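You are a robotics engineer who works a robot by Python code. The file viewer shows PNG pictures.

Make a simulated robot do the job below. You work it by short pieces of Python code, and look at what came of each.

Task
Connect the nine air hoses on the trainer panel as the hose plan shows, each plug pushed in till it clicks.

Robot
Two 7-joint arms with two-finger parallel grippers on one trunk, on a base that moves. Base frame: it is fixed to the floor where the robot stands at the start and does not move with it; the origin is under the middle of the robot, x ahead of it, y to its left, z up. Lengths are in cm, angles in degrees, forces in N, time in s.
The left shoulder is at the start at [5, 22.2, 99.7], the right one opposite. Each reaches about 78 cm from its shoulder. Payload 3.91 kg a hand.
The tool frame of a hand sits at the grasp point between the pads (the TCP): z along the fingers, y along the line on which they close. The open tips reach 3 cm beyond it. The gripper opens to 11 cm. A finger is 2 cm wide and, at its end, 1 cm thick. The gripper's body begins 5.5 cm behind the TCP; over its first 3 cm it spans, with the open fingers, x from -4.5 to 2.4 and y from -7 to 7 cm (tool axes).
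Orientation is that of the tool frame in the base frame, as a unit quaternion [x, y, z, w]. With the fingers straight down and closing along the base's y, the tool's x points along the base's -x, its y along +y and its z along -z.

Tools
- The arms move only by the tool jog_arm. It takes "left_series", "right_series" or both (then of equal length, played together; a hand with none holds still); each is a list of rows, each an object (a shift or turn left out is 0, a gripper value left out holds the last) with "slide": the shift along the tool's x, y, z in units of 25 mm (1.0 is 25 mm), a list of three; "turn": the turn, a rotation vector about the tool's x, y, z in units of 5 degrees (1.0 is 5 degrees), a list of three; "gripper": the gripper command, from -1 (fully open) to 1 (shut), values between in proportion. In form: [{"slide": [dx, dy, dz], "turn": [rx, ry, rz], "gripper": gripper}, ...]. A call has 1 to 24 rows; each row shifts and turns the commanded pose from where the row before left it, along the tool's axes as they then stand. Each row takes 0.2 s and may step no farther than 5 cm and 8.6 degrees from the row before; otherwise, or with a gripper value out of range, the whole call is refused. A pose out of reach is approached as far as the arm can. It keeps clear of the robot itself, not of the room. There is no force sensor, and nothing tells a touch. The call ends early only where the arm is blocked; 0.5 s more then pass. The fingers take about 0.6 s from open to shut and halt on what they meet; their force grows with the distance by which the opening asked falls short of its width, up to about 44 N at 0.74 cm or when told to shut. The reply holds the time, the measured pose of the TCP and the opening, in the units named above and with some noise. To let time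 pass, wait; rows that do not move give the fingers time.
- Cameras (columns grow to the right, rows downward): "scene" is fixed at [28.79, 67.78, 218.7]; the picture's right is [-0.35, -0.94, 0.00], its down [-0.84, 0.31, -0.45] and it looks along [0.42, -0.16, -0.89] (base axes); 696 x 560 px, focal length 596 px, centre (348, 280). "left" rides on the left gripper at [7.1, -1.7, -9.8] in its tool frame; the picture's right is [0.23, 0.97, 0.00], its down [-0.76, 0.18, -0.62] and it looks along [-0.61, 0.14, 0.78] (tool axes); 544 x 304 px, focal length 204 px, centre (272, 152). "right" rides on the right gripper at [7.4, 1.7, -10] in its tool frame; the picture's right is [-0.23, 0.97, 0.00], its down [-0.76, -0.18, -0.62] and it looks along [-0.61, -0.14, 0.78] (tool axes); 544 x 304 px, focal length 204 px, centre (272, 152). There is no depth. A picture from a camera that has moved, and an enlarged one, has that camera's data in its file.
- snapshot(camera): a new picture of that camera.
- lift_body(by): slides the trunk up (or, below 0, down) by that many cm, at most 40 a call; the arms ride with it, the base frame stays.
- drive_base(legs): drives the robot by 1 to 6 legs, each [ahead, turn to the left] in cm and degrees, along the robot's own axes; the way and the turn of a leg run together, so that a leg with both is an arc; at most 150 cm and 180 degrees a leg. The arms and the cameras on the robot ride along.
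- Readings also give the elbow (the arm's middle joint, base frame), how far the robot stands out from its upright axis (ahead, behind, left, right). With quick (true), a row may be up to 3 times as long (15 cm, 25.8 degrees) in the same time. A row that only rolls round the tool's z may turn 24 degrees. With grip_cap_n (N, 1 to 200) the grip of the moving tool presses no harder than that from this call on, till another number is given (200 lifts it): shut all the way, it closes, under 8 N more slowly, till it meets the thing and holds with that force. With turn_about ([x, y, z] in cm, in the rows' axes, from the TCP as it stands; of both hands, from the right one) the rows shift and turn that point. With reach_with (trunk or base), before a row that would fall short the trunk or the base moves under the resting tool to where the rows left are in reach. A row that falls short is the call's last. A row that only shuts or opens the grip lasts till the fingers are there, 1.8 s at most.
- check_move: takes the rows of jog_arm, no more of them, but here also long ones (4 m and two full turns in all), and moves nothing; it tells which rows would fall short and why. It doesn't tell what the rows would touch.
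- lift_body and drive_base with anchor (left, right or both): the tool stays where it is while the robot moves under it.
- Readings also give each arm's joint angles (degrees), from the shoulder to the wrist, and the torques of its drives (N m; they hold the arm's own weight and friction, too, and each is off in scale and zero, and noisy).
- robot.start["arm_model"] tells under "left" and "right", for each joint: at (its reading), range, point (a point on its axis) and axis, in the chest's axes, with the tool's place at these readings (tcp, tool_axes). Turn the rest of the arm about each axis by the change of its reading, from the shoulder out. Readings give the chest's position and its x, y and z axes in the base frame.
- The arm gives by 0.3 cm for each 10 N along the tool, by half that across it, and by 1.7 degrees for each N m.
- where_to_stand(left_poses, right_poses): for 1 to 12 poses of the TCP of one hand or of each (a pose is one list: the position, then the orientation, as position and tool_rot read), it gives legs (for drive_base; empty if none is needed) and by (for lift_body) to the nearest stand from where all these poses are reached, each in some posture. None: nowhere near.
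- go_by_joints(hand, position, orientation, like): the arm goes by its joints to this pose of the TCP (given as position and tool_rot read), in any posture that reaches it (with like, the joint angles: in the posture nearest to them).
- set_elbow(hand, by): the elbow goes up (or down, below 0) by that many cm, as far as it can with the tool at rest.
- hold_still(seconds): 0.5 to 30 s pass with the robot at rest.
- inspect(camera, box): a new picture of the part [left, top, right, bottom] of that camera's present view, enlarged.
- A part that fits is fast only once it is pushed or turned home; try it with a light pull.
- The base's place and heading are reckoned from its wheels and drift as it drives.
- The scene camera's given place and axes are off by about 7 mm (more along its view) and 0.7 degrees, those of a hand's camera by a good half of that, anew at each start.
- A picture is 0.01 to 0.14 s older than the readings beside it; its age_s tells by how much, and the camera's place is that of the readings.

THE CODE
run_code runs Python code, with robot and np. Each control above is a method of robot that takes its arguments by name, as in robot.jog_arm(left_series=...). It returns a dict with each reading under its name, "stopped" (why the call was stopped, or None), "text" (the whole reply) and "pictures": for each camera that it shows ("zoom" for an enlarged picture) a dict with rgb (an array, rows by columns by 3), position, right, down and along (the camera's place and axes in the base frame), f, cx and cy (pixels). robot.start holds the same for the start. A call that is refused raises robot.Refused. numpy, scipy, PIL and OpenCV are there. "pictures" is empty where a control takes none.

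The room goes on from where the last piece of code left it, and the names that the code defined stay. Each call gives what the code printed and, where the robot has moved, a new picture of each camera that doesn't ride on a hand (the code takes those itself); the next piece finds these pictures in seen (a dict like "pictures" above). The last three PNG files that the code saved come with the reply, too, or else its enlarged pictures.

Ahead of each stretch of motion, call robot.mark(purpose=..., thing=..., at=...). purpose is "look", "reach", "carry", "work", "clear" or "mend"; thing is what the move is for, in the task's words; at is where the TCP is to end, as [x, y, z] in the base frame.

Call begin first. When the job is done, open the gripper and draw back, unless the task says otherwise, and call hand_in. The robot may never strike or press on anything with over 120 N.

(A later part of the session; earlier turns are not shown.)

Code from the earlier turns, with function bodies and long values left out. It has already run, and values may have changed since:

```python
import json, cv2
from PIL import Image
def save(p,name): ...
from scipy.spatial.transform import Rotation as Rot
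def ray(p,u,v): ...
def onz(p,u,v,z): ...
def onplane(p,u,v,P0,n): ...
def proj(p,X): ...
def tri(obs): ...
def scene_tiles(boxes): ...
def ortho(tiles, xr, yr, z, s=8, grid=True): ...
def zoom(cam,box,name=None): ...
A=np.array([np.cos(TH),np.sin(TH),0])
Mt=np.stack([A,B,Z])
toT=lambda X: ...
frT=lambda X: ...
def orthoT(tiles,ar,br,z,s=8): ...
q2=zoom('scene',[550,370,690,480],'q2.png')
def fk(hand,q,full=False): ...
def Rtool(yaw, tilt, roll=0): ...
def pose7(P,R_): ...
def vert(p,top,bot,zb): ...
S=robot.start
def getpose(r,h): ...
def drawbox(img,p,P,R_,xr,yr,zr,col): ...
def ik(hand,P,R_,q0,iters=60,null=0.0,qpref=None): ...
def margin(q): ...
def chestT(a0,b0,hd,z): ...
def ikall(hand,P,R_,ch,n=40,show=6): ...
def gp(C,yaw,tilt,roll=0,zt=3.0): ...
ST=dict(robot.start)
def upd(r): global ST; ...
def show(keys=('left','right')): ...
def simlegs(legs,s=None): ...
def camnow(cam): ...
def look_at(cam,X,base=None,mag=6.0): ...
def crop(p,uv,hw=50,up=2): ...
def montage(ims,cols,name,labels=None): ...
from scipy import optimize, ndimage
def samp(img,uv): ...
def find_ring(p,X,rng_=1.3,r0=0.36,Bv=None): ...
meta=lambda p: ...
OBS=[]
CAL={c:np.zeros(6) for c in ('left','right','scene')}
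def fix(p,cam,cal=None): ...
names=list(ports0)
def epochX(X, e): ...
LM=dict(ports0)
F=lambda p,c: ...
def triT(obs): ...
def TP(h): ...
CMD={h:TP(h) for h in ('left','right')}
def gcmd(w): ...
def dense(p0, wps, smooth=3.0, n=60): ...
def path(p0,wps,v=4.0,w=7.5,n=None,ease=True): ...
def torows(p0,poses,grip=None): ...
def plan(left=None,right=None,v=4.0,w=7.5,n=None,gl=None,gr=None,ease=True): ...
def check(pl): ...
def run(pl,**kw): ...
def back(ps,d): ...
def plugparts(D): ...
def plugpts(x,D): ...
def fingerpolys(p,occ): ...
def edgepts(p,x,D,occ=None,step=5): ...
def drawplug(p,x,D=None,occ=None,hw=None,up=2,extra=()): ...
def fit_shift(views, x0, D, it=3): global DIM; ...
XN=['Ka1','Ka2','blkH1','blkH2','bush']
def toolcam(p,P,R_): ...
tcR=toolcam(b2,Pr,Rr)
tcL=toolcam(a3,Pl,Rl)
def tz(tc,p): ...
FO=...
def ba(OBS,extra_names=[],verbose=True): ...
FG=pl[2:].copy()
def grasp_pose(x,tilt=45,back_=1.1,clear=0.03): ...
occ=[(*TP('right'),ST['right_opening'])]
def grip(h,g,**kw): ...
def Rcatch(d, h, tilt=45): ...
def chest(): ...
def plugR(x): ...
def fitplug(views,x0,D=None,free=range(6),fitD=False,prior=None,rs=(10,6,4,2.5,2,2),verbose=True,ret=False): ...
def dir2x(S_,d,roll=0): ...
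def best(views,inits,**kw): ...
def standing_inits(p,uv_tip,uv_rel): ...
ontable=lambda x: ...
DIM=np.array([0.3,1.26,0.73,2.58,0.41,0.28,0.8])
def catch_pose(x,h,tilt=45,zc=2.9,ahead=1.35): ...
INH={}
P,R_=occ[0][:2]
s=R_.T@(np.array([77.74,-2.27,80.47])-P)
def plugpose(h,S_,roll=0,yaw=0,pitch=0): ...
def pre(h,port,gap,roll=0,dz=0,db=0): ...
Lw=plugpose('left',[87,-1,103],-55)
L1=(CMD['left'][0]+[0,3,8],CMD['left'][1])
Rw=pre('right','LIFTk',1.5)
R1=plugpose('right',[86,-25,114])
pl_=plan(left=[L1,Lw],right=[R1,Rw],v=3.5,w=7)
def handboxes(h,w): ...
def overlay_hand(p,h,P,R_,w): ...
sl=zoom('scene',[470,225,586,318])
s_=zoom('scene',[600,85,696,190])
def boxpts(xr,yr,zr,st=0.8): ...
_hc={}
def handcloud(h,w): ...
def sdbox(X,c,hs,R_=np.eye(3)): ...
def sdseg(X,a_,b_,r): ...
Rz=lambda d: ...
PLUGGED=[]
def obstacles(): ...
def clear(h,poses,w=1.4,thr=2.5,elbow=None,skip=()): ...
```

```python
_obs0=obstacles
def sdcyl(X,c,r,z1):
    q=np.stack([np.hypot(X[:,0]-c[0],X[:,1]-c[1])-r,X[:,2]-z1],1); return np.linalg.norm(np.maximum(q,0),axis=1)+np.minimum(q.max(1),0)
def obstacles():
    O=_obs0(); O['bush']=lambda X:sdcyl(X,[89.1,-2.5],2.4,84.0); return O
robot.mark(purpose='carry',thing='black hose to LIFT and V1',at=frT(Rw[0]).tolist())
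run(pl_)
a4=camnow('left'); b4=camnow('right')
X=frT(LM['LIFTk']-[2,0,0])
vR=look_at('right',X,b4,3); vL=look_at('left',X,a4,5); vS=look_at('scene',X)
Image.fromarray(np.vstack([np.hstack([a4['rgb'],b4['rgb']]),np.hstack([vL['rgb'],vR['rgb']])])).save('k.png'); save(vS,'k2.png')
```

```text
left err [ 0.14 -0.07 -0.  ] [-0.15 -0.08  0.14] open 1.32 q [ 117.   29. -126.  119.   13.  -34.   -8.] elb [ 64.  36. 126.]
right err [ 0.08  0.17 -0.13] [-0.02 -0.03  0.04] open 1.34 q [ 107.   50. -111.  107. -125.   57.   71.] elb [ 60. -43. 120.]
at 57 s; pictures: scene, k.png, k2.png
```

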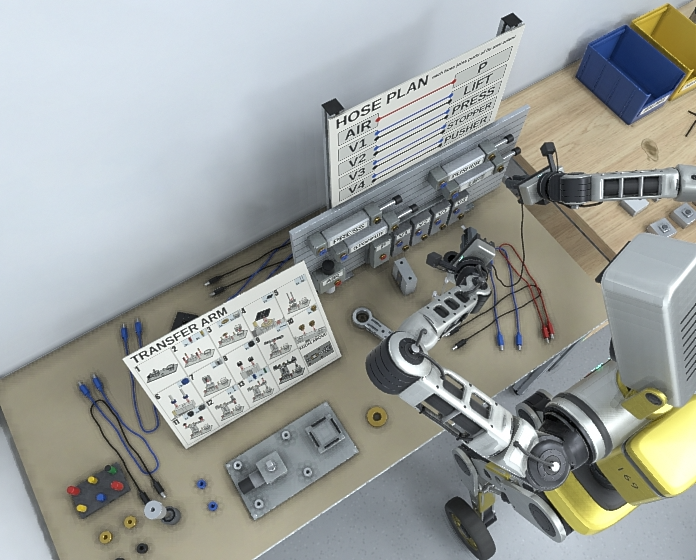

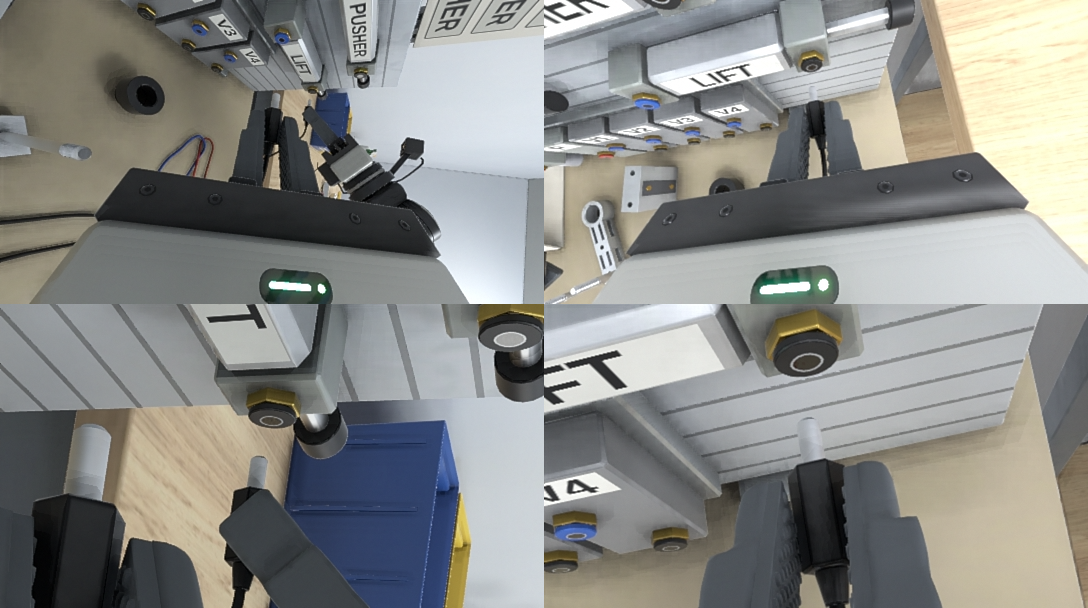

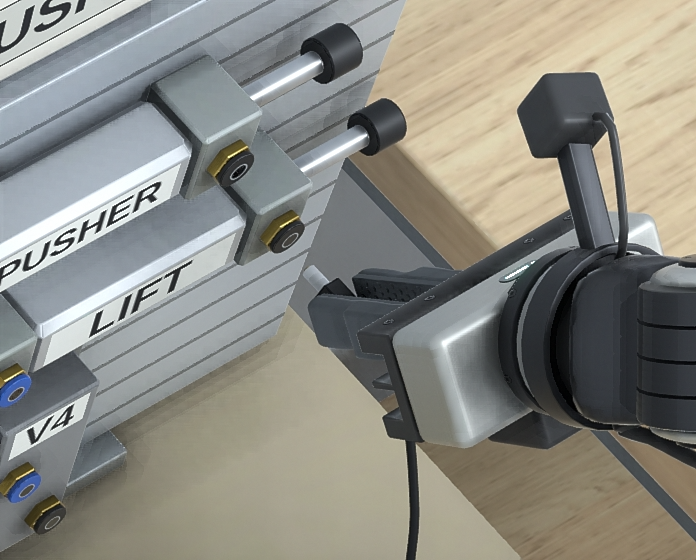

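```python
EP=1
def collect(cams=('left','right'),keys=None,thr=30,rng_=0.5,add=True):
    out=[]
    for cam in cams:
        base=camnow(cam); fb=F(base,cam)
        for k in (keys or names):
            if k in PLUGGED: continue
            X=frT(LM[k]); v=X-fb['position']
            if (v/np.linalg.norm(v))@A<0.2 or v@fb['along']<3: continue
            uv=proj(fb,X)
            if not(8<uv[0]<536 and 8<uv[1]<(296 if cam=='scene' else 205)): continue
            o,d=ray(base,*uv); p=look_at(cam,o+d*20,base,6)
            uv,s,r_,C=find_ring(F(p,cam),X,rng_,0.39)
            if s>thr and abs(r_-0.39)<0.025: out.append((cam,EP,k,meta(p),uv)); print(cam,k,round(s),round(r_,3),toT(C)-LM[k],end=' | ')
    print()
    if add: OBS.extend(out)
    return out
o_=collect()
cal,pl,E,L,rs=ba(OBS,XN,verbose=['V1k','LIFTk','AIR','PRESSb','Ka1'])
print([(o[0],o[2],np.round(r_,1).tolist()) for o,r_ in zip(OBS,rs) if np.abs(r_).max()>1.3])
```

```text
left V2k 70 0.388 [ 0.   -0.42 -0.  ] | left V3b 70 0.385 [ 0.   -0.4   0.03] | left V3k 70 0.388 [ 0.   -0.46 -0.02] | left V4b 69 0.386 [ 0.   -0.45  0.02] | left V4k 61 0.386 [ 0.   -0.51 -0.04] | left LIFTb 70 0.385 [ 0.   -0.38  0.07] | left LIFTk 55 0.389 [ 0.   -0.49  0.07] | right V3b 36 0.374 [ 0.   -0.43  0.51] | right V4b 57 0.376 [ 0.   -0.28  0.49] | right LIFTb 69 0.376 [ 0.   -0.29  0.26] | right LIFTk 70 0.378 [ 0.   -0.03  0.23] | 
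rms 0.6489755456056683 plane [97.13 -0.01  3.01  0.96  0.08] [0.02 0.   0.06 0.01 0.02] -0.30931935012762535 E {}
left [-0.08 -0.25 -1.16 -0.08  0.68 -0.3 ] [0.03 0.05 0.06 0.07 0.05 0.07]
right [-0.11  0.69 -0.09  0.53  0.24 -0.65] [0.02 0.04 0.05 0.05 0.03 0.06]
scene [ 0.4   0.06 -1.15 -0.22  0.24 -0.1 ] [0.18 0.16 0.16 0.06 0.07 0.09]
AIR [96.99 27.   87.99] [0.05 0.04 0.06]
PRESSb [ 96.97  30.73 107.49] [0.06 0.04 0.04]
V1k [97.1   6.36 85.6 ] [0.03 0.03 0.03]
LIFTk [ 97.25 -21.05  99.49] [0.04 0.02 0.03]
Ka1 [77.23 -3.3  80.7 ] [0.02 0.02 0.06]
[('left', 'LIFTk', [1.5, 0.2]), ('right', 'PRESSb', [1.8, 0.5]), ('right', 'PUSHk', [-0.9, -1.5]), ('right', 'LIFTk', [-0.4, -1.3]), ('right', 'V3b', [0.4, 2.1]), ('right', 'V4b', [0.9, 1.9])]
at 57 s; pictures: 202_zoom.png, 203_zoom.png, 204_zoom.png
```

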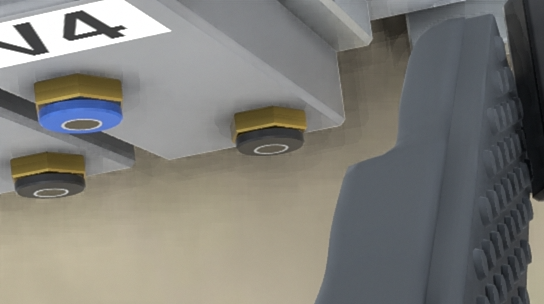

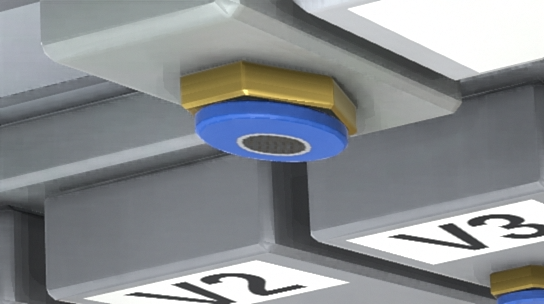

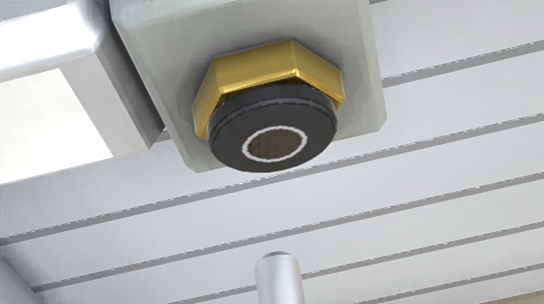

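```python
def fix(p,cam,cal=None):
    c=CAL[cam] if cal is None else cal
    Rc=np.stack([p['right'],p['down'],p['along']],1).astype(float)
    u_,_,vt=np.linalg.svd(Rc); Rc=u_@vt
    q=dict(p); q['position']=np.array(p['position'])+Rc@c[:3]; R2=Rc@Rot.from_rotvec(np.radians(c[3:6])).as_matrix()
    q['right'],q['down'],q['along']=R2.T
    if len(c)>6: q['f']=p['f']*(1+c[6]/100); q['cx']=p['cx']+c[7]*p['f']/100; q['cy']=p['cy']+c[8]*p['f']/100
    return q
for c in CAL: CAL[c]=np.r_[CAL[c][:6],0,0,0]
def ba(OBS,extra_names=[],verbose=True,sf=1e-3,sc=1e-3,sp=1e-3):
    nm=names+list(extra_names); eps=sorted({o[1] for o in OBS if o[0]!='scene'}-{1})
    shots=[];si=[]
    for o in OBS:
        for j,s in enumerate(shots):
            if s[0]==o[0] and np.linalg.norm(s[1]-o[3]['position'])<0.3: si.append(j);break
        else: si.append(len(shots)); shots.append((o[0],o[3]['position']))
    n0=27+5; n1=n0+3*len(eps); n2=n1+3*len(shots)
    def unpack(x):
        cal={c:x[9*i:9*i+9] for i,c in enumerate(('left','right','scene'))}
        pl=x[27:32]; E={e:x[n0+3*i:n0+3+3*i] for i,e in enumerate(eps)}; L=x[n2:].reshape(-1,3)
        return cal,pl,E,dict(zip(nm,L)),x[n1:n2].reshape(-1,3)
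    Rn=[];
    for o in OBS:
        u_,_,vt=np.linalg.svd(np.stack([o[3]['right'],o[3]['down'],o[3]['along']],1)); Rn.append(u_@vt)
    Rn=np.array(Rn); Pn=np.array([o[3]['position'] for o in OBS]); fn=np.array([o[3]['f'] for o in OBS]); cn=np.array([[o[3]['cx'],o[3]['cy']] for o in OBS]); UV=np.array([o[4] for o in OBS])
    ci=np.array([('left','right','scene').index(o[0]) for o in OBS]); li=np.array([nm.index(o[2]) for o in OBS]); ei=np.array([eps.index(o[1])+1 if (o[0]!='scene' and o[1]!=1) else 0 for o in OBS])
    def res(x,det=False):
        cal,pl,E,L,Sh=unpack(x); C=x[:27].reshape(3,9); X=frT(x[n2:].reshape(-1,3))[li]
        for j,e in enumerate(eps): X[ei==j+1]=epochX(X[ei==j+1],E[e])
        q=np.einsum('nij,ni->nj',Rn,X-Pn-Sh[si])-C[ci,:3]; q=np.einsum('nij,ni->nj',Rot.from_rotvec(np.radians(C[:,3:6])).as_matrix()[ci],q)
        uv=cn+fn[:,None]*(C[ci,7:9]/100+(1+C[ci,6:7]/100)*q[:,:2]/q[:,2:])
        sig=np.hypot(0.5,fn*np.where(ci==2,0.0001,np.hypot(0.015/q[:,2],0.0005)))
        out=list((uv-UV)/sig[:,None])
        for cam,tc,uv,y,sx in FO:
            out.append((proj(fix(tc,cam,cal[cam]),[sx*pl[3],y+np.sign(y)*pl[4],pl[2]])-uv)/(tc['f']*0.0022))
        if det: return np.array(out)
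        out=list(np.ravel(out))
        for c in cal:
            s=(0.7,0.7) if c=='scene' else (0.35,0.35); out+=list(cal[c][:3]/s[0]/[1,1,1.5])+list(cal[c][3:6]/s[1])+[cal[c][6]/sf]+list(cal[c][7:]/sc)
        out+=list((pl[2:]-[3.1,0.95,0.05])/[0.25,0.1,0.1])+list(Sh.ravel()/sp)
        for e in E: out+=list(E[e]/np.array([3,3,2]))
        for k in names: out.append((L[k][0]-pl[0]-pl[1]*L[k][1])/0.01)
        for grp in (['V1b','V2b','V3b','V4b'],['V1k','V2k','V3k','V4k'],['STOPb','STOPk','LIFTb','LIFTk'],['PRESSb','PRESSk','PUSHb','PUSHk']):
            for k in grp[1:]: out.append((L[k][2]-L[grp[0]][2])/0.01)
        out.append((L['V1b'][1]-L['V4b'][1]-18)/0.03); out.append((L['V1k'][1]-L['V4k'][1]-18)/0.03)
        return np.array(out)
    x0=np.r_[CAL['left'],CAL['right'],CAL['scene'],97.3,0,FG,np.zeros(n2-n0),np.ravel([LM[k] for k in nm])]
    o=optimize.least_squares(res,x0,loss='soft_l1',f_scale=2,x_scale='jac')
    cal,pl,E,L,Sh=unpack(o.x); sd=np.sqrt(np.diag(np.linalg.inv(o.jac.T@o.jac)))
    if verbose:
        print('cost',round(2*o.cost,1),'rms',round(np.sqrt((res(o.x,True)**2).mean()),2),'plane',pl,'deg',round(np.degrees(pl[1]),2),'E',E,'shots',np.abs(Sh).max())
        for i,c in enumerate(cal): print(' ',c,cal[c],sd[9*i:9*i+9])
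        for k,s in zip(nm,sd[n2:].reshape(-1,3)):
            if verbose is True or k in verbose: print(' ',k,L[k],s)
    return cal,pl,E,L,res(o.x,True)
for kw in (dict(),dict(sf=2),dict(sf=2,sc=1),dict(sp=0.15),dict(sf=2,sc=1,sp=0.1)):
    print(kw); _=ba(OBS,XN,verbose=['V1k','LIFTk','Ka1'],**kw)
save(vR,'k.png')
```

```text
{}
cost 80.3 rms 0.65 plane [97.13 -0.01  3.    0.96  0.08] deg -0.3 E {} shots 0.00016738923826736755
  left [-0.08 -0.24 -1.18 -0.08  0.69 -0.29  0.    0.   -0.  ] [0.03 0.05 0.06 0.07 0.05 0.07 0.   0.   0.  ]
  right [-0.11  0.7  -0.1   0.53  0.24 -0.64 -0.    0.    0.  ] [0.02 0.04 0.05 0.05 0.03 0.06 0.   0.   0.  ]
  scene [ 0.41  0.05 -1.19 -0.23  0.23 -0.09 -0.    0.   -0.  ] [0.18 0.16 0.16 0.06 0.07 0.09 0.   0.   0.  ]
  V1k [97.1   6.37 85.6 ] [0.03 0.03 0.03]
  LIFTk [ 97.24 -21.05  99.5 ] [0.04 0.02 0.03]
  Ka1 [77.23 -3.3  80.69] [0.02 0.02 0.06]
{'sf': 2}
cost 75.4 rms 0.61 plane [97.13 -0.01  2.97  0.95  0.08] deg -0.32 E {} shots 0.0001630602568249909
  left [-0.06 -0.19 -1.28  0.01  0.63 -0.3   0.45  0.   -0.  ] [0.03 0.06 0.08 0.08 0.05 0.07 0.23 0.   0.  ]
  right [-0.11  0.71 -0.1   0.56  0.24 -0.65  0.09  0.    0.  ] [0.02 0.05 0.07 0.06 0.04 0.06 0.2  0.   0.  ]
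  scene [ 0.6  -0.05 -0.25 -0.27  0.17 -0.11 -0.62  0.   -0.  ] [0.21 0.17 0.82 0.07 0.08 0.09 0.58 0.   0.  ]
  V1k [97.09  6.36 85.58] [0.03 0.03 0.04]
  LIFTk [ 97.24 -21.05  99.48] [0.04 0.02 0.03]
  Ka1 [77.22 -3.3  80.69] [0.02 0.02 0.06]
{'sf': 2, 'sc': 1}
cost 60.6 rms 0.52 plane [97.13 -0.01  2.94  0.95  0.08] deg -0.29 E {} shots 0.0001275478118274453
  left [-0.05 -0.16 -1.27 -0.03  0.8  -0.27  0.24  0.36  0.12] [0.03 0.07 0.09 0.14 0.09 0.07 0.26 0.18 0.28]
  right [-0.1   0.74 -0.18  0.42  0.43 -0.59  0.43  0.37  0.36] [0.02 0.05 0.08 0.21 0.09 0.07 0.26 0.17 0.39]
  scene [ 0.42 -0.15 -0.18  0.04  0.13 -0.11 -0.56 -0.2  -0.59] [0.21 0.19 0.86 0.3  0.37 0.09 0.62 0.62 0.55]
  V1k [97.1   6.32 85.55] [0.04 0.03 0.04]
  LIFTk [ 97.24 -21.05  99.47] [0.04 0.02 0.04]
  Ka1 [77.24 -3.32 80.68] [0.02 0.03 0.06]
{'sp': 0.15}
cost 22.2 rms 0.2 plane [97.32  0.    3.13  0.95  0.08] deg 0.06 E {} shots 0.12495217800008128
  left [-0.07 -0.3  -1.05 -0.2   0.57 -0.03 -0.   -0.   -0.  ] [0.03 0.08 0.11 0.09 0.08 0.09 0.   0.   0.  ]
  right [-0.12  0.53  0.01  0.33  0.21 -0.24  0.   -0.    0.  ] [0.03 0.08 0.11 0.08 0.08 0.1  0.   0.   0.  ]
  scene [ 0.05 -0.05 -1.26 -0.19  0.3   0.24 -0.    0.   -0.  ] [0.25 0.23 0.28 0.07 0.08 0.11 0.   0.   0.  ]
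  V1k [97.32  6.33 85.5 ] [0.09 0.08 0.13]
  LIFTk [ 97.29 -21.16  99.37] [0.09 0.08 0.12]
  Ka1 [77.34 -3.22 80.57] [0.09 0.08 0.14]
{'sf': 2, 'sc': 1, 'sp': 0.1}
cost 23.4 rms 0.21 plane [97.29  0.    3.11  0.96  0.08] deg 0.04 E {} shots 0.10058994460556919
  left [-0.07 -0.3  -1.07 -0.14  0.57 -0.05 -0.05 -0.04 -0.16] [0.03 0.08 0.12 0.16 0.11 0.09 0.32 0.24 0.3 ]
  right [-0.11  0.55 -0.01  0.34  0.21 -0.27 -0.07  0.03  0.01] [0.03 0.08 0.12 0.23 0.11 0.1  0.35 0.23 0.4 ]
  scene [ 0.16 -0.1  -0.25 -0.09  0.21  0.22 -0.76 -0.09 -0.22] [0.26 0.23 0.88 0.32 0.37 0.11 0.63 0.63 0.58]
  V1k [97.29  6.34 85.55] [0.08 0.07 0.1 ]
  LIFTk [ 97.27 -21.15  99.42] [0.07 0.07 0.1 ]
  Ka1 [77.32 -3.22 80.6 ] [0.07 0.06 0.12]
at 57 s; pictures: k.png
```

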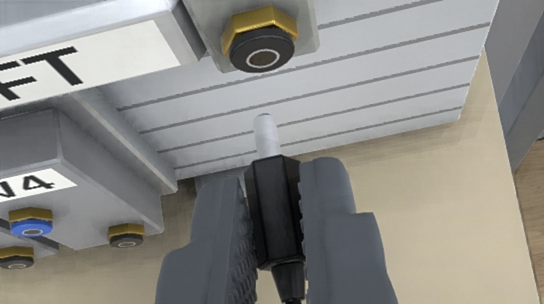

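```python
cal,pl,E,L,rs=ba(OBS,XN,verbose=False,sp=0.1); CAL.update(cal); LM.update(L); FG=pl[2:].copy(); ZT=3.12; ZTAB=LM['Ka1'][2]-0.63; print(ZTAB,pl)
RB=np.eye(3)
def anchor(p,cam,port,rng_=0.6,verbose=True):
    q=F(p,cam); X=frT(LM[port]); uv,s,r_,C=find_ring(q,X,rng_,0.385)
    o,d=ray(q,*uv); v=X-o; sh=v-d*(v@d)
    if verbose: print(' ',cam,'ring',round(s),round(r_,3),'shift',toT(sh))
    if s<20: return q,False
    q['position']=q['position']+sh; return q,True
def plug_now(h):
    P,R_=TP(h); s,d=INH[h]; return P+R_@s,R_@d/np.linalg.norm(d)
def occ_now(): return [(*TP(h),ST[h+'_opening']) for h in ('left','right')]
def measure(h,port,cams,name='m.png',rolls=(0,20,40),keep=None,mags={}):
    S_,d=plug_now(h); X=frT((S_+LM[port])/2-[0.4,0,0]); views=[]; occ=occ_now()
    for cam in cams:
        base=camnow(cam); fb=F(base,cam); o,dd=ray(base,*proj(fb,X))
        dist=np.linalg.norm(X-fb['position']); mag=mags.get(cam, 6 if cam=='scene' else float(np.clip(dist/4.4,3,6)))
        p=look_at(cam,o+dd*20,base,mag); q,ok=anchor(p,cam,port)
        if not ok and keep and cam in keep: q['position']=q['position']+keep[cam]
        SH[cam]=q['position']-F(p,cam)['position']
        views.append((q,occ))
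    x=best(views,[dir2x(S_,d,r_) for r_ in rolls],rs=(12,8,5,3,2,2))
    d=plugR(x)[:,0]; tip=x[:3]+d*DIM[1]; P,R_=TP(h)
    print('tip-port',tip-LM[port],'in tool',R_.T@(x[:3]-P),R_.T@d)
    montage([drawplug(v[0],x,None,occ,extra=[LM[port]]) for v in views],len(views),name)
    return x,views
SH={}
x,views=measure('right','LIFTk',['right','left','scene'])
for sub in ([0],[0,1],[0,2]): fitplug([views[i] for i in sub],x,rs=(5,3,2))
_=fitplug(views,x,rs=(3,2),fitD=True)
```

```text
79.97088236334724 [97.29  0.    3.1   0.96  0.08]
  right ring 70 0.38 shift [-0.05 -0.07 -0.03]
  left ring 59 0.387 shift [ 0.09  0.04 -0.01]
  scene ring 47 0.384 shift [ 0.01 -0.01  0.01]
best [ 94.53 -20.9   99.28   0.33  -0.31  59.76] d [ 1.    0.01 -0.01] scores [np.float64(24.8), np.float64(24.8), np.float64(24.2)]
tip-port [-1.49  0.26 -0.13] in tool [0.74 0.02 3.83] [ 0.7  -0.01  0.71]
fit [ 94.5  -20.91  99.34  -0.17   1.32  58.7 ] sd [0.28 0.07 0.62 0.89 3.25 4.12] score 16.4 n [29] 
fit [ 94.53 -20.91  99.28   0.97  -0.09  59.02] sd [0.01 0.01 0.01 0.68 0.27 2.44] score 24.4 n [30, 63] 
fit [ 94.52 -20.9   99.28   0.25  -0.1   59.49] sd [0.01 0.01 0.02 0.68 0.97 2.68] score 20.8 n [28, 38] 
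fit [ 94.51 -20.9   99.28   0.02  -0.52  59.83] sd [0.01 0.01 0.01 0.64 0.33 1.99] score 25.7 n [29, 60, 37] [0.3  1.29 0.73 2.57 0.42 0.29 0.8 ]
at 57 s; pictures: m.png
```

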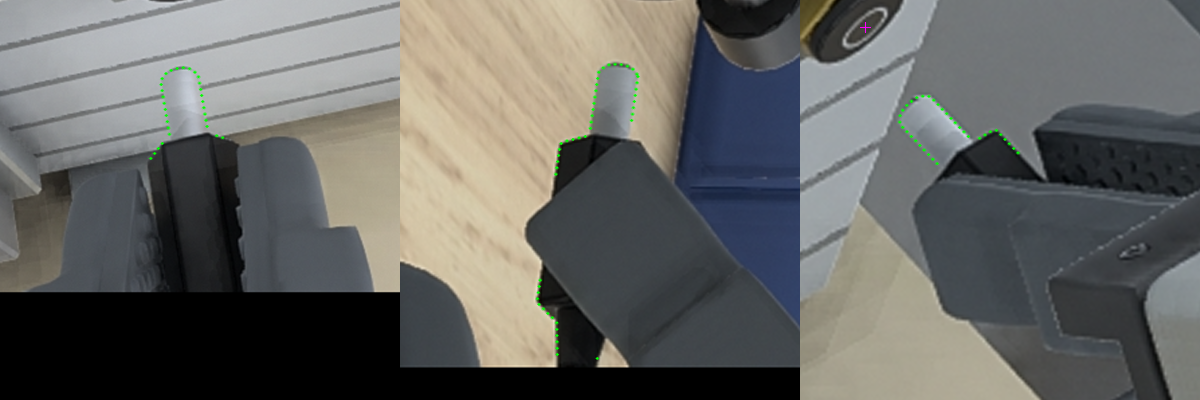

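```python
DIM=np.array([0.3,1.29,0.73,2.58,0.42,0.29,0.8]); ZTAB=79.97
def learn(h,x):
    P,R_=TP(h); INH[h]=(R_.T@(x[:3]-P),R_.T@plugR(x)[:,0])
def aim(h,x,port,gap,turn=True):
    d=plugR(x)[:,0]; tip=x[:3]+d*DIM[1]; P,R_=CMD[h]; Rd=np.eye(3)
    if turn and np.degrees(np.arccos(d[0]))>1.0:
        ax=np.cross(d,[1,0,0]); Rd=Rot.from_rotvec(ax/np.linalg.norm(ax)*np.arccos(d[0])).as_matrix()
    return (LM[port]-[gap,0,0]+Rd@(P-tip),Rd@R_)
def shift(h,v): return (CMD[h][0]+np.array(v,float),CMD[h][1])
learn('right',x)
robot.mark(purpose='work',thing='black plug into LIFT',at=frT(aim('right',x,'LIFTk',-1.29)[0]).tolist())
run(plan(right=[aim('right',x,'LIFTk',0.35)],n=3))
x,views=measure('right','LIFTk',['right','left','scene'],rolls=(x[5],))
```

```text
right err [ 0.05 -0.02  0.06] [-0.13 -0.02 -0.  ] open 1.34 q [ 107.   49. -111.  104. -123.   56.   69.] elb [ 60. -42. 120.]
  right ring 66 0.382 shift [-0.03 -0.05 -0.02]
  left ring 48 0.388 shift [ 0.09  0.04 -0.02]
  scene ring 39 0.382 shift [ 0.01 -0.01  0.01]
best [ 95.62 -21.22  99.48  -0.21  -0.67  59.6 ] d [ 1.   -0.   -0.01] scores [np.float64(25.5)]
tip-port [-0.37 -0.07  0.06] in tool [ 0.67 -0.12  3.92] [0.7  0.   0.72]
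at 58 s; pictures: scene, m.png
```

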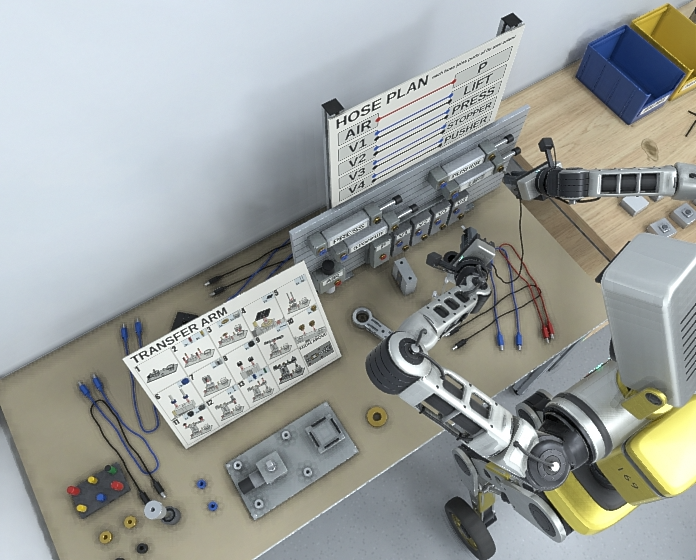

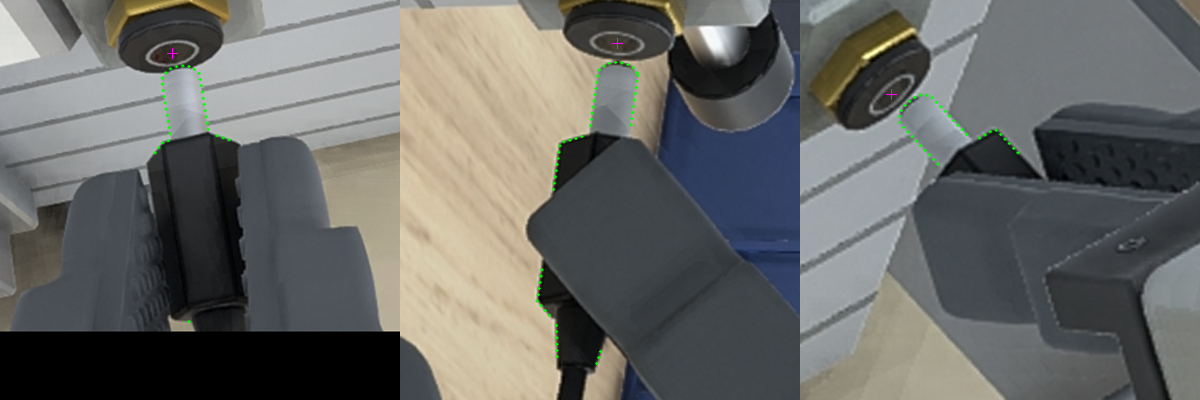

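```python
def pushto(h,target,n): return run(plan(**{h:[target]},n=n,ease=False))
tq0=np.array(ST['right_joint torques'])
t1=aim('right',x,'LIFTk',0.1,turn=False); t2=aim('right',x,'LIFTk',-0.6,turn=False); SEAT=aim('right',x,'LIFTk',-DIM[1],turn=False)
run(plan(right=[t1,t2],n=4,ease=False)); print(np.array(ST['right_joint torques'])-tq0)
def peek(port,cams,name='m.png',hw=2.6):
    ims=[]
    for cam in cams:
        base=camnow(cam); fb=F(base,cam); X=frT(LM[port]-[1.0,0,0]); o,dd=ray(base,*proj(fb,X)); dist=np.linalg.norm(X-fb['position'])
        p=look_at(cam,o+dd*20,base,6 if cam=='scene' else float(np.clip(dist/4,3,6))); q=F(p,cam); q['position']=q['position']+SH.get(cam,0)
        c=proj(q,X); h_=q['f']/dist*hw; up=200/h_
        M=np.array([[up,0,(h_-c[0]+0.5)*up-0.5],[0,up,(h_-c[1]+0.5)*up-0.5]],float); ims.append(cv2.warpAffine(p['rgb'],M,(400,400),flags=cv2.INTER_CUBIC))
    if name: montage(ims,len(ims),name)
    return ims
_=peek('LIFTk',['right','left','scene'])
```

```text
right err [-0.14  0.03  0.08] [-0.06  0.08  0.15] open 1.34 q [ 106.   48. -111.  101. -122.   56.   68.] elb [ 61. -42. 120.]
[ 0.95 -0.08  0.27 -0.76 -0.23 -0.22 -0.04]
at 59 s; pictures: scene, m.png
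```

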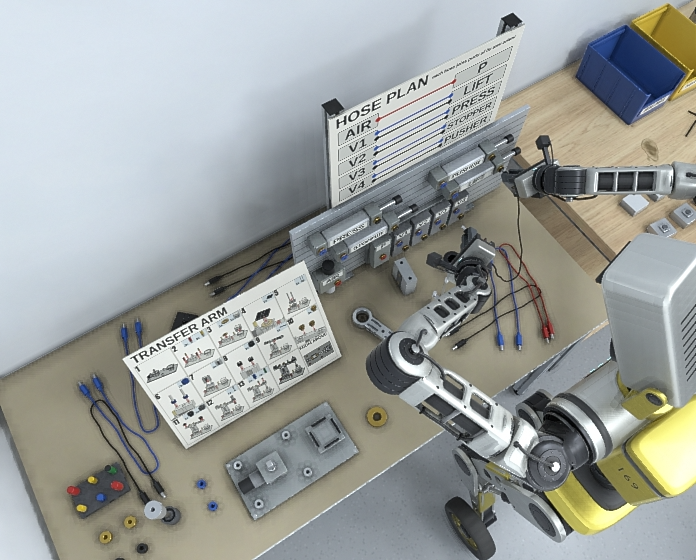

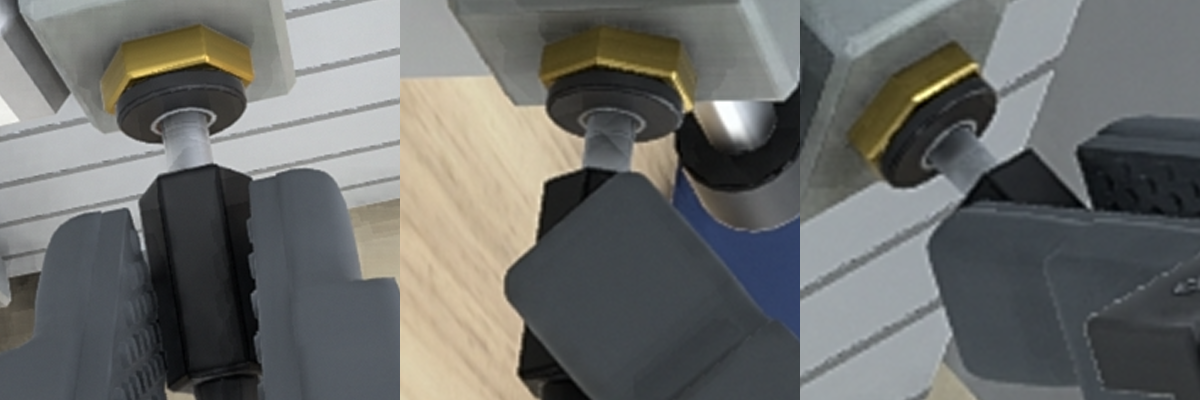

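```python
def force(h,tq0):
    q=ST[h+'_joint angles']; P,R_,pts,axs=fk(h,q,True); X=P+R_@[0,0,3.5]
    J=np.cross(axs,X-pts)/100; w=np.array([1,1,1.5,1.5,4,4,4])
    f=np.linalg.lstsq(J*w[:,None],(np.array(ST[h+'_joint torques'])-tq0)*w,rcond=None)[0]
    return chest()[1]@f
print(force('right',tq0))
run(plan(right=[(SEAT[0]+[0.45,0,0],SEAT[1])],n=5,ease=False)); print('F',force('right',tq0))
_=peek('LIFTk',['right','left','scene'])
```

```text
[2.36 0.13 0.3 ]
right err [-0.44  0.   -0.04] [-0.09  0.34  0.  ] open 1.34 q [ 106.   46. -110.   98. -121.   55.   66.] elb [ 61. -41. 120.]
F [6.85 0.69 0.28]
at 61 s; pictures: scene, m.png
```

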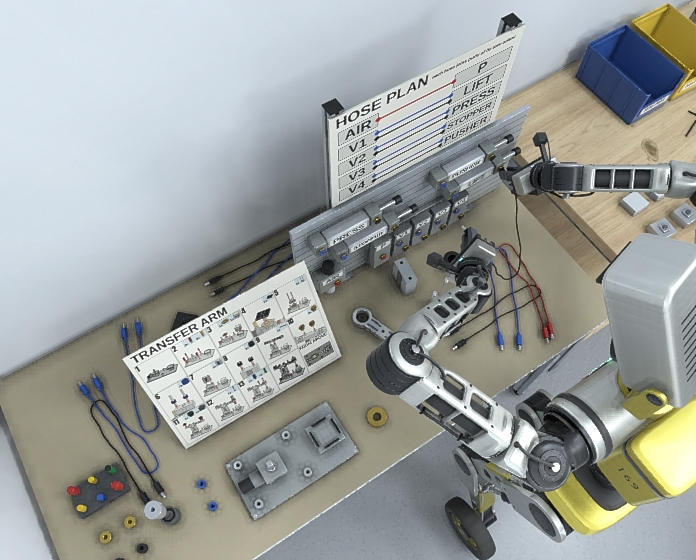

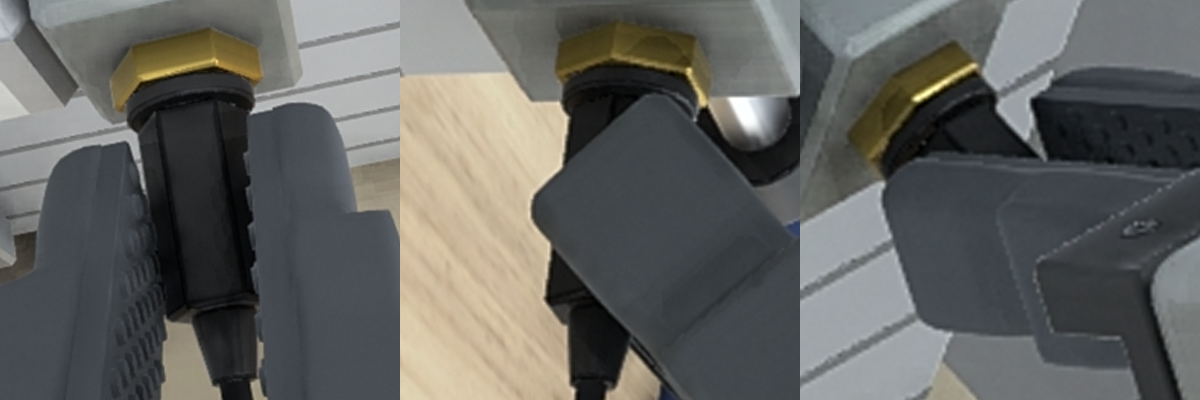

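```python
def depth(h,port,cams,x0=None):
    # shoulder position along a, from the rear of the plug
    views=[];occ=occ_now()
    for cam in cams:
        base=camnow(cam); fb=F(base,cam); X=frT(LM[port]-[1.6,0,0]); o,dd=ray(base,*proj(fb,X)); dist=np.linalg.norm(X-fb['position'])
        p=look_at(cam,o+dd*20,base,6 if cam=='scene' else float(np.clip(dist/4,3,6))); q=F(p,cam); q['position']=q['position']+SH.get(cam,0); views.append((q,occ))
    return views
def track(imA,imB,box):
    l,t,r_,b_=box; g=lambda im:cv2.cvtColor(im,cv2.COLOR_RGB2GRAY).astype(np.float32)
    m=cv2.matchTemplate(g(imB),g(imA)[t:b_,l:r_],cv2.TM_CCOEFF_NORMED); j,i=np.unravel_index(m.argmax(),m.shape); return i-l,j-t,round(float(m.max()),2)
i0=peek('LIFTk',['right','left','scene'],None)
run(plan(right=[(SEAT[0]+[0.95,0,0],SEAT[1])],n=3,ease=False)); print('F',force('right',tq0))
i1=peek('LIFTk',['right','left','scene'],None)
print('plug rear moved (px, 77/cm)',track(i0[1],i1[1],(135,270,200,390)),'port',track(i0[1],i1[1],(140,10,320,80)),'finger',track(i0[1],i1[1],(120,170,170,250)))
montage(i0+i1,3,'m.png')
```

```text
right err [-0.92  0.02 -0.02] [-0.25  0.87 -0.09] open 1.34 q [ 106.   46. -110.   98. -120.   55.   66.] elb [ 61. -42. 120.]
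F [16.82  2.57 -1.13]
plug rear moved (px, 77/cm) (np.int64(-8), np.int64(-11), 1.0) port (np.int64(-9), np.int64(-10), 0.97) finger (np.int64(-9), np.int64(-12), 0.99)
at 62 s; pictures: scene, m.png
```

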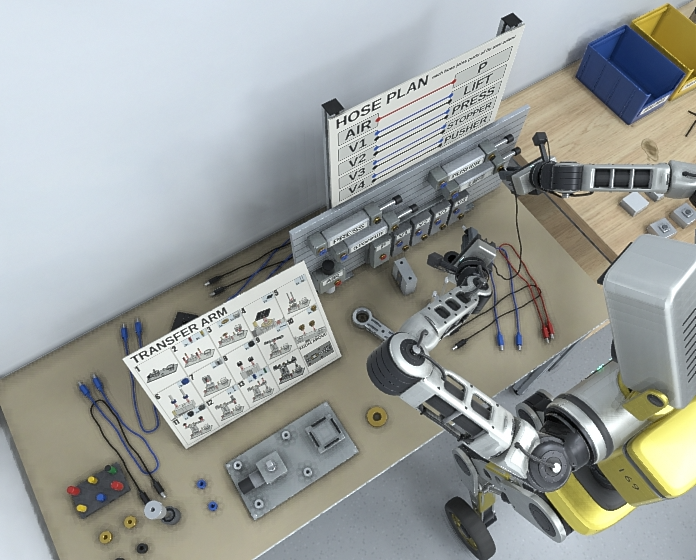

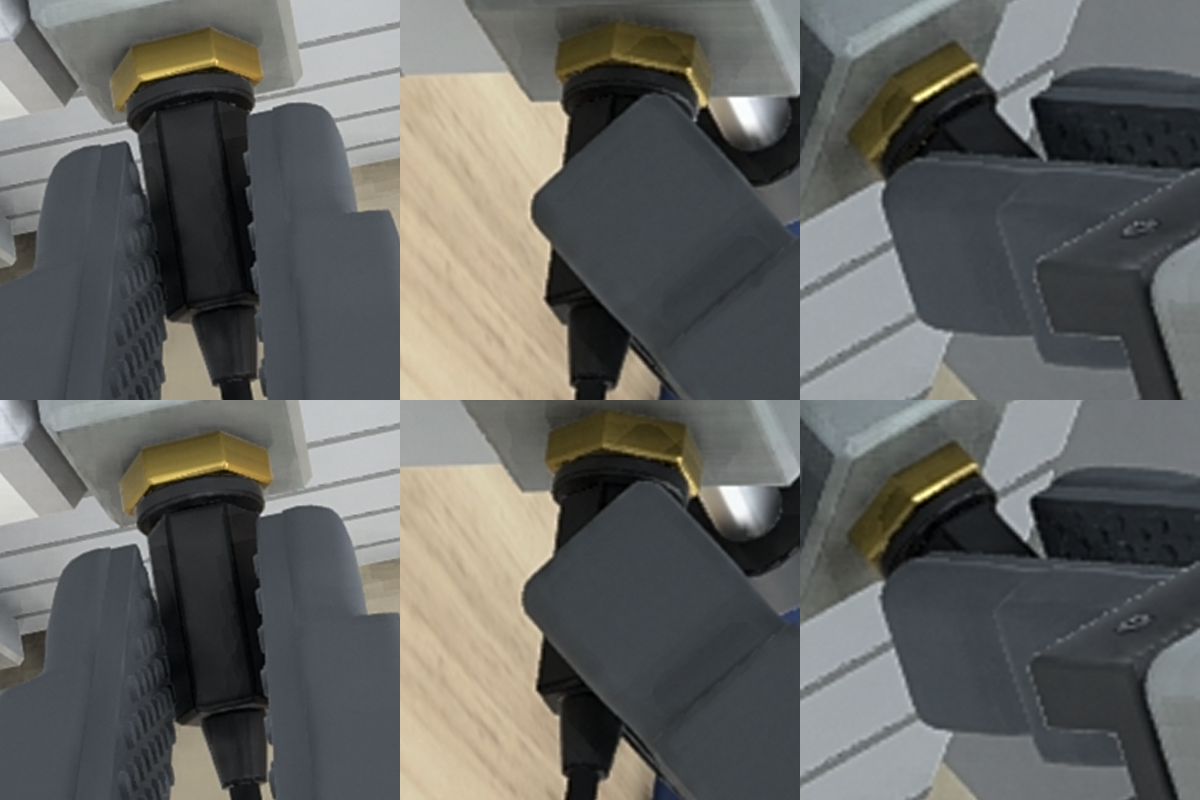

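```python
run(plan(right=[(SEAT[0]+[-0.35,0,0],SEAT[1])],n=4,ease=False)); print('F',force('right',tq0))
i2=peek('LIFTk',['right','left','scene'])
print('plug rear moved (px, 77/cm)',track(i0[1],i2[1],(135,270,200,380)),'port',track(i0[1],i2[1],(140,20,320,80)))
```

```text
right err [ 0.34  0.02 -0.09] [-0.06 -0.39  0.04] open 1.34 q [ 106.   47. -110.  100. -123.   55.   67.] elb [ 61. -42. 120.]
F [-8.55 -0.19  2.92]
plug rear moved (px, 77/cm) (np.int64(-9), np.int64(1), 0.99) port (np.int64(-4), np.int64(3), 0.98)
at 63 s; pictures: scene, m.png
```

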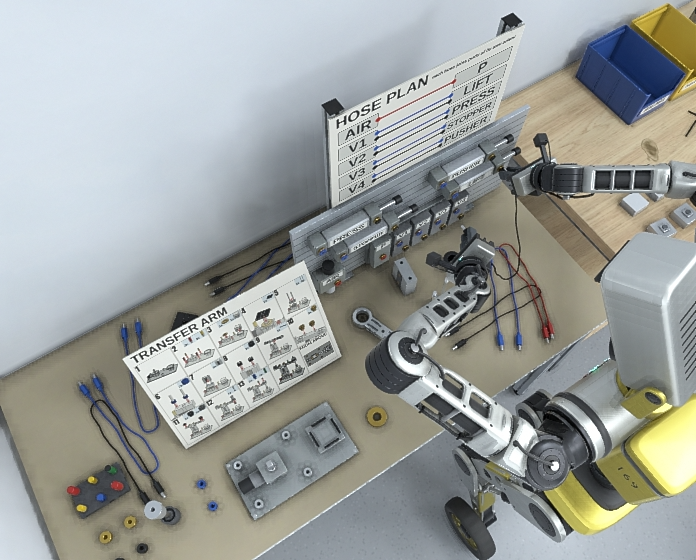

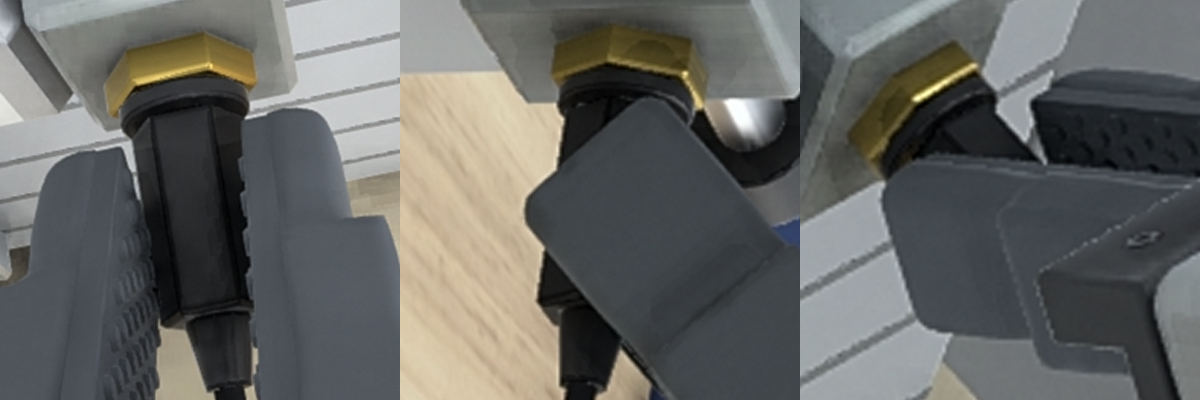

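```python
PLUGGED.append('LIFTk')
def release(h,w=2.6):
    # ease the pull, open, then the caller draws back
    run(plan(**{h:[SEAT]},n=3,ease=False,**{'gl' if h=='left' else 'gr':gcmd(w)}))
Lp=pre('left','V1k',1.3,42,dz=0.25,db=-0.3)
L1=plugpose('left',[91,2,101],25); L2=plugpose('left',[93,4.5,90],42)
release('right')
R1=back(CMD['right'],5); R2=plugpose('right',[85,-28,112],0,10)
pl_=plan(left=[L1,L2,Lp],right=[R1,R2],v=3,w=7); check(pl_)
clear('left',pl_['left'][0],elbow=np.array([67,20,106.]),thr=3); clear('right',pl_['right'][0],2.6)
```

```text
right err [-0.04  0.   -0.04] [ 0.28 -0.06 -0.08] open 2.64 q [ 105.   47. -110.   99. -122.   55.   67.] elb [ 61. -42. 120.]
rows 18 every row is in reach
left clear: {'body-pin2': (1.79, 17), 'finger-block': (0.92, 17), 'body-bush': (1.65, 17), 'finger-ports': (2.93, 17)}
right clear: {'finger-panel': (1.73, 0), 'finger-ports': (0.79, 0), 'finger-plugLIFTk': (0.46, 0)}
at 64 s; pictures: scene
```

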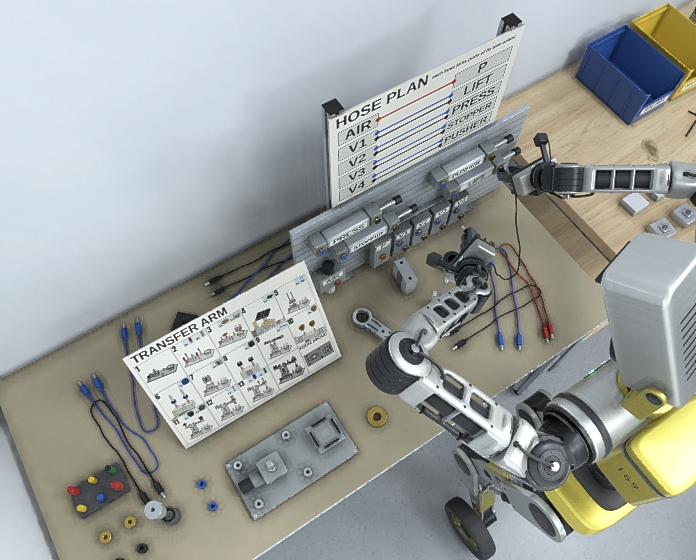

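```python
pl_=plan(left=[L1,L2],right=[R1,R2],v=3,w=7)
robot.mark(purpose='carry',thing='black plug to V1',at=frT(Lp[0]).tolist())
run(pl_)
a4=camnow('left'); b4=camnow('right')
vS=zoom('scene',[370,200,530,330],'k2.png')
Image.fromarray(np.hstack([a4['rgb'],b4['rgb']])).save('k.png')
clear('left',[Lp,pre('left','V1k',-1.3,42)],1.4,elbow=toT(ST['left_elbow'])-[0,0,3],thr=4)
```

```text
left err [ 0.31 -0.17 -0.15] [-0.27 -0.09  0.13] open 1.32 q [  95.   -8. -125.   73.   56.  -88. -105.] elb [ 69.  17. 116.]
right err [0.   0.03 0.16] [-0.12 -0.21  0.12] open 2.64 q [ 126.   75. -104.  120.  -99.   67.   39.] elb [ 48. -49. 121.]
left clear: {'finger-table': (3.7, 1), 'finger-block': (0.47, 1), 'finger-bush': (3.25, 0), 'finger-panel': (1.33, 1), 'finger-ports': (0.33, 1), 'body-pin2': (1.79, 0), 'body-bush': (0.97, 1), 'cam-panel': (3.93, 1), 'cam-ports': (3.5, 1)}
at 68 s; pictures: scene, k2.png, k.png
```

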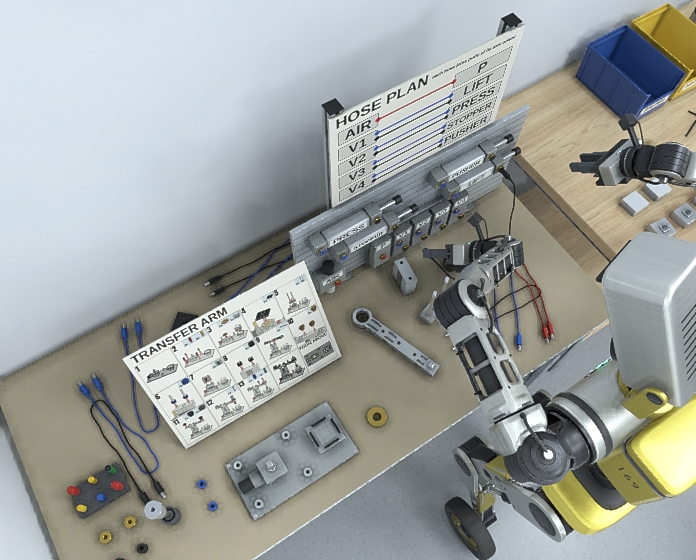

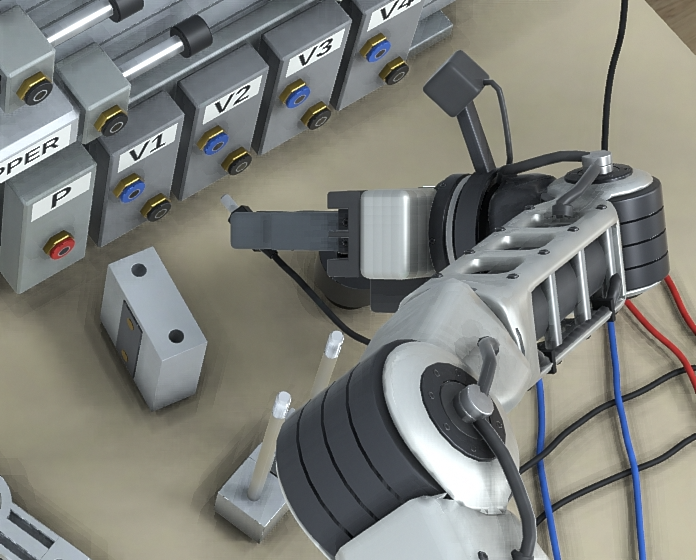

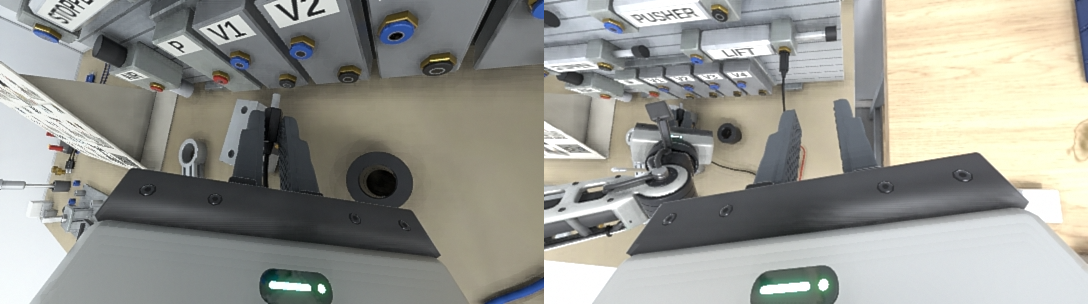

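```python
run(plan(left=[Lp],v=1.5))
x,views=measure('left','V1k',['left','scene'])
a4=camnow('left'); kk=look_at('left',frT([94,7.5,86]),a4,2.5); vS=zoom('scene',[380,215,496,308])
Image.fromarray(np.hstack([cv2.resize(kk['rgb'],(1002,560),interpolation=cv2.INTER_CUBIC),vS['rgb']])).save('k.png')
```

```text
left err [ 0.23 -0.13  0.07] [ 0.09 -0.08 -0.1 ] open 1.32 q [  89.   -7. -125.   68.   49.  -85. -107.] elb [ 69.  18. 113.]
  left ring 63 0.376 shift [-0.08  0.04 -0.02]
  scene ring 42 0.38 shift [ 0. -0.  0.]
best [94.83  6.02 85.79  1.64 -3.32 42.54] d [ 1.    0.03 -0.06] scores [np.float64(21.2), np.float64(21.2), np.float64(21.1)]
tip-port [-1.18 -0.28  0.18] in tool [ 0.91 -0.04  3.65] [0.68 0.02 0.73]
at 69 s; pictures: scene, m.png, k.png
```

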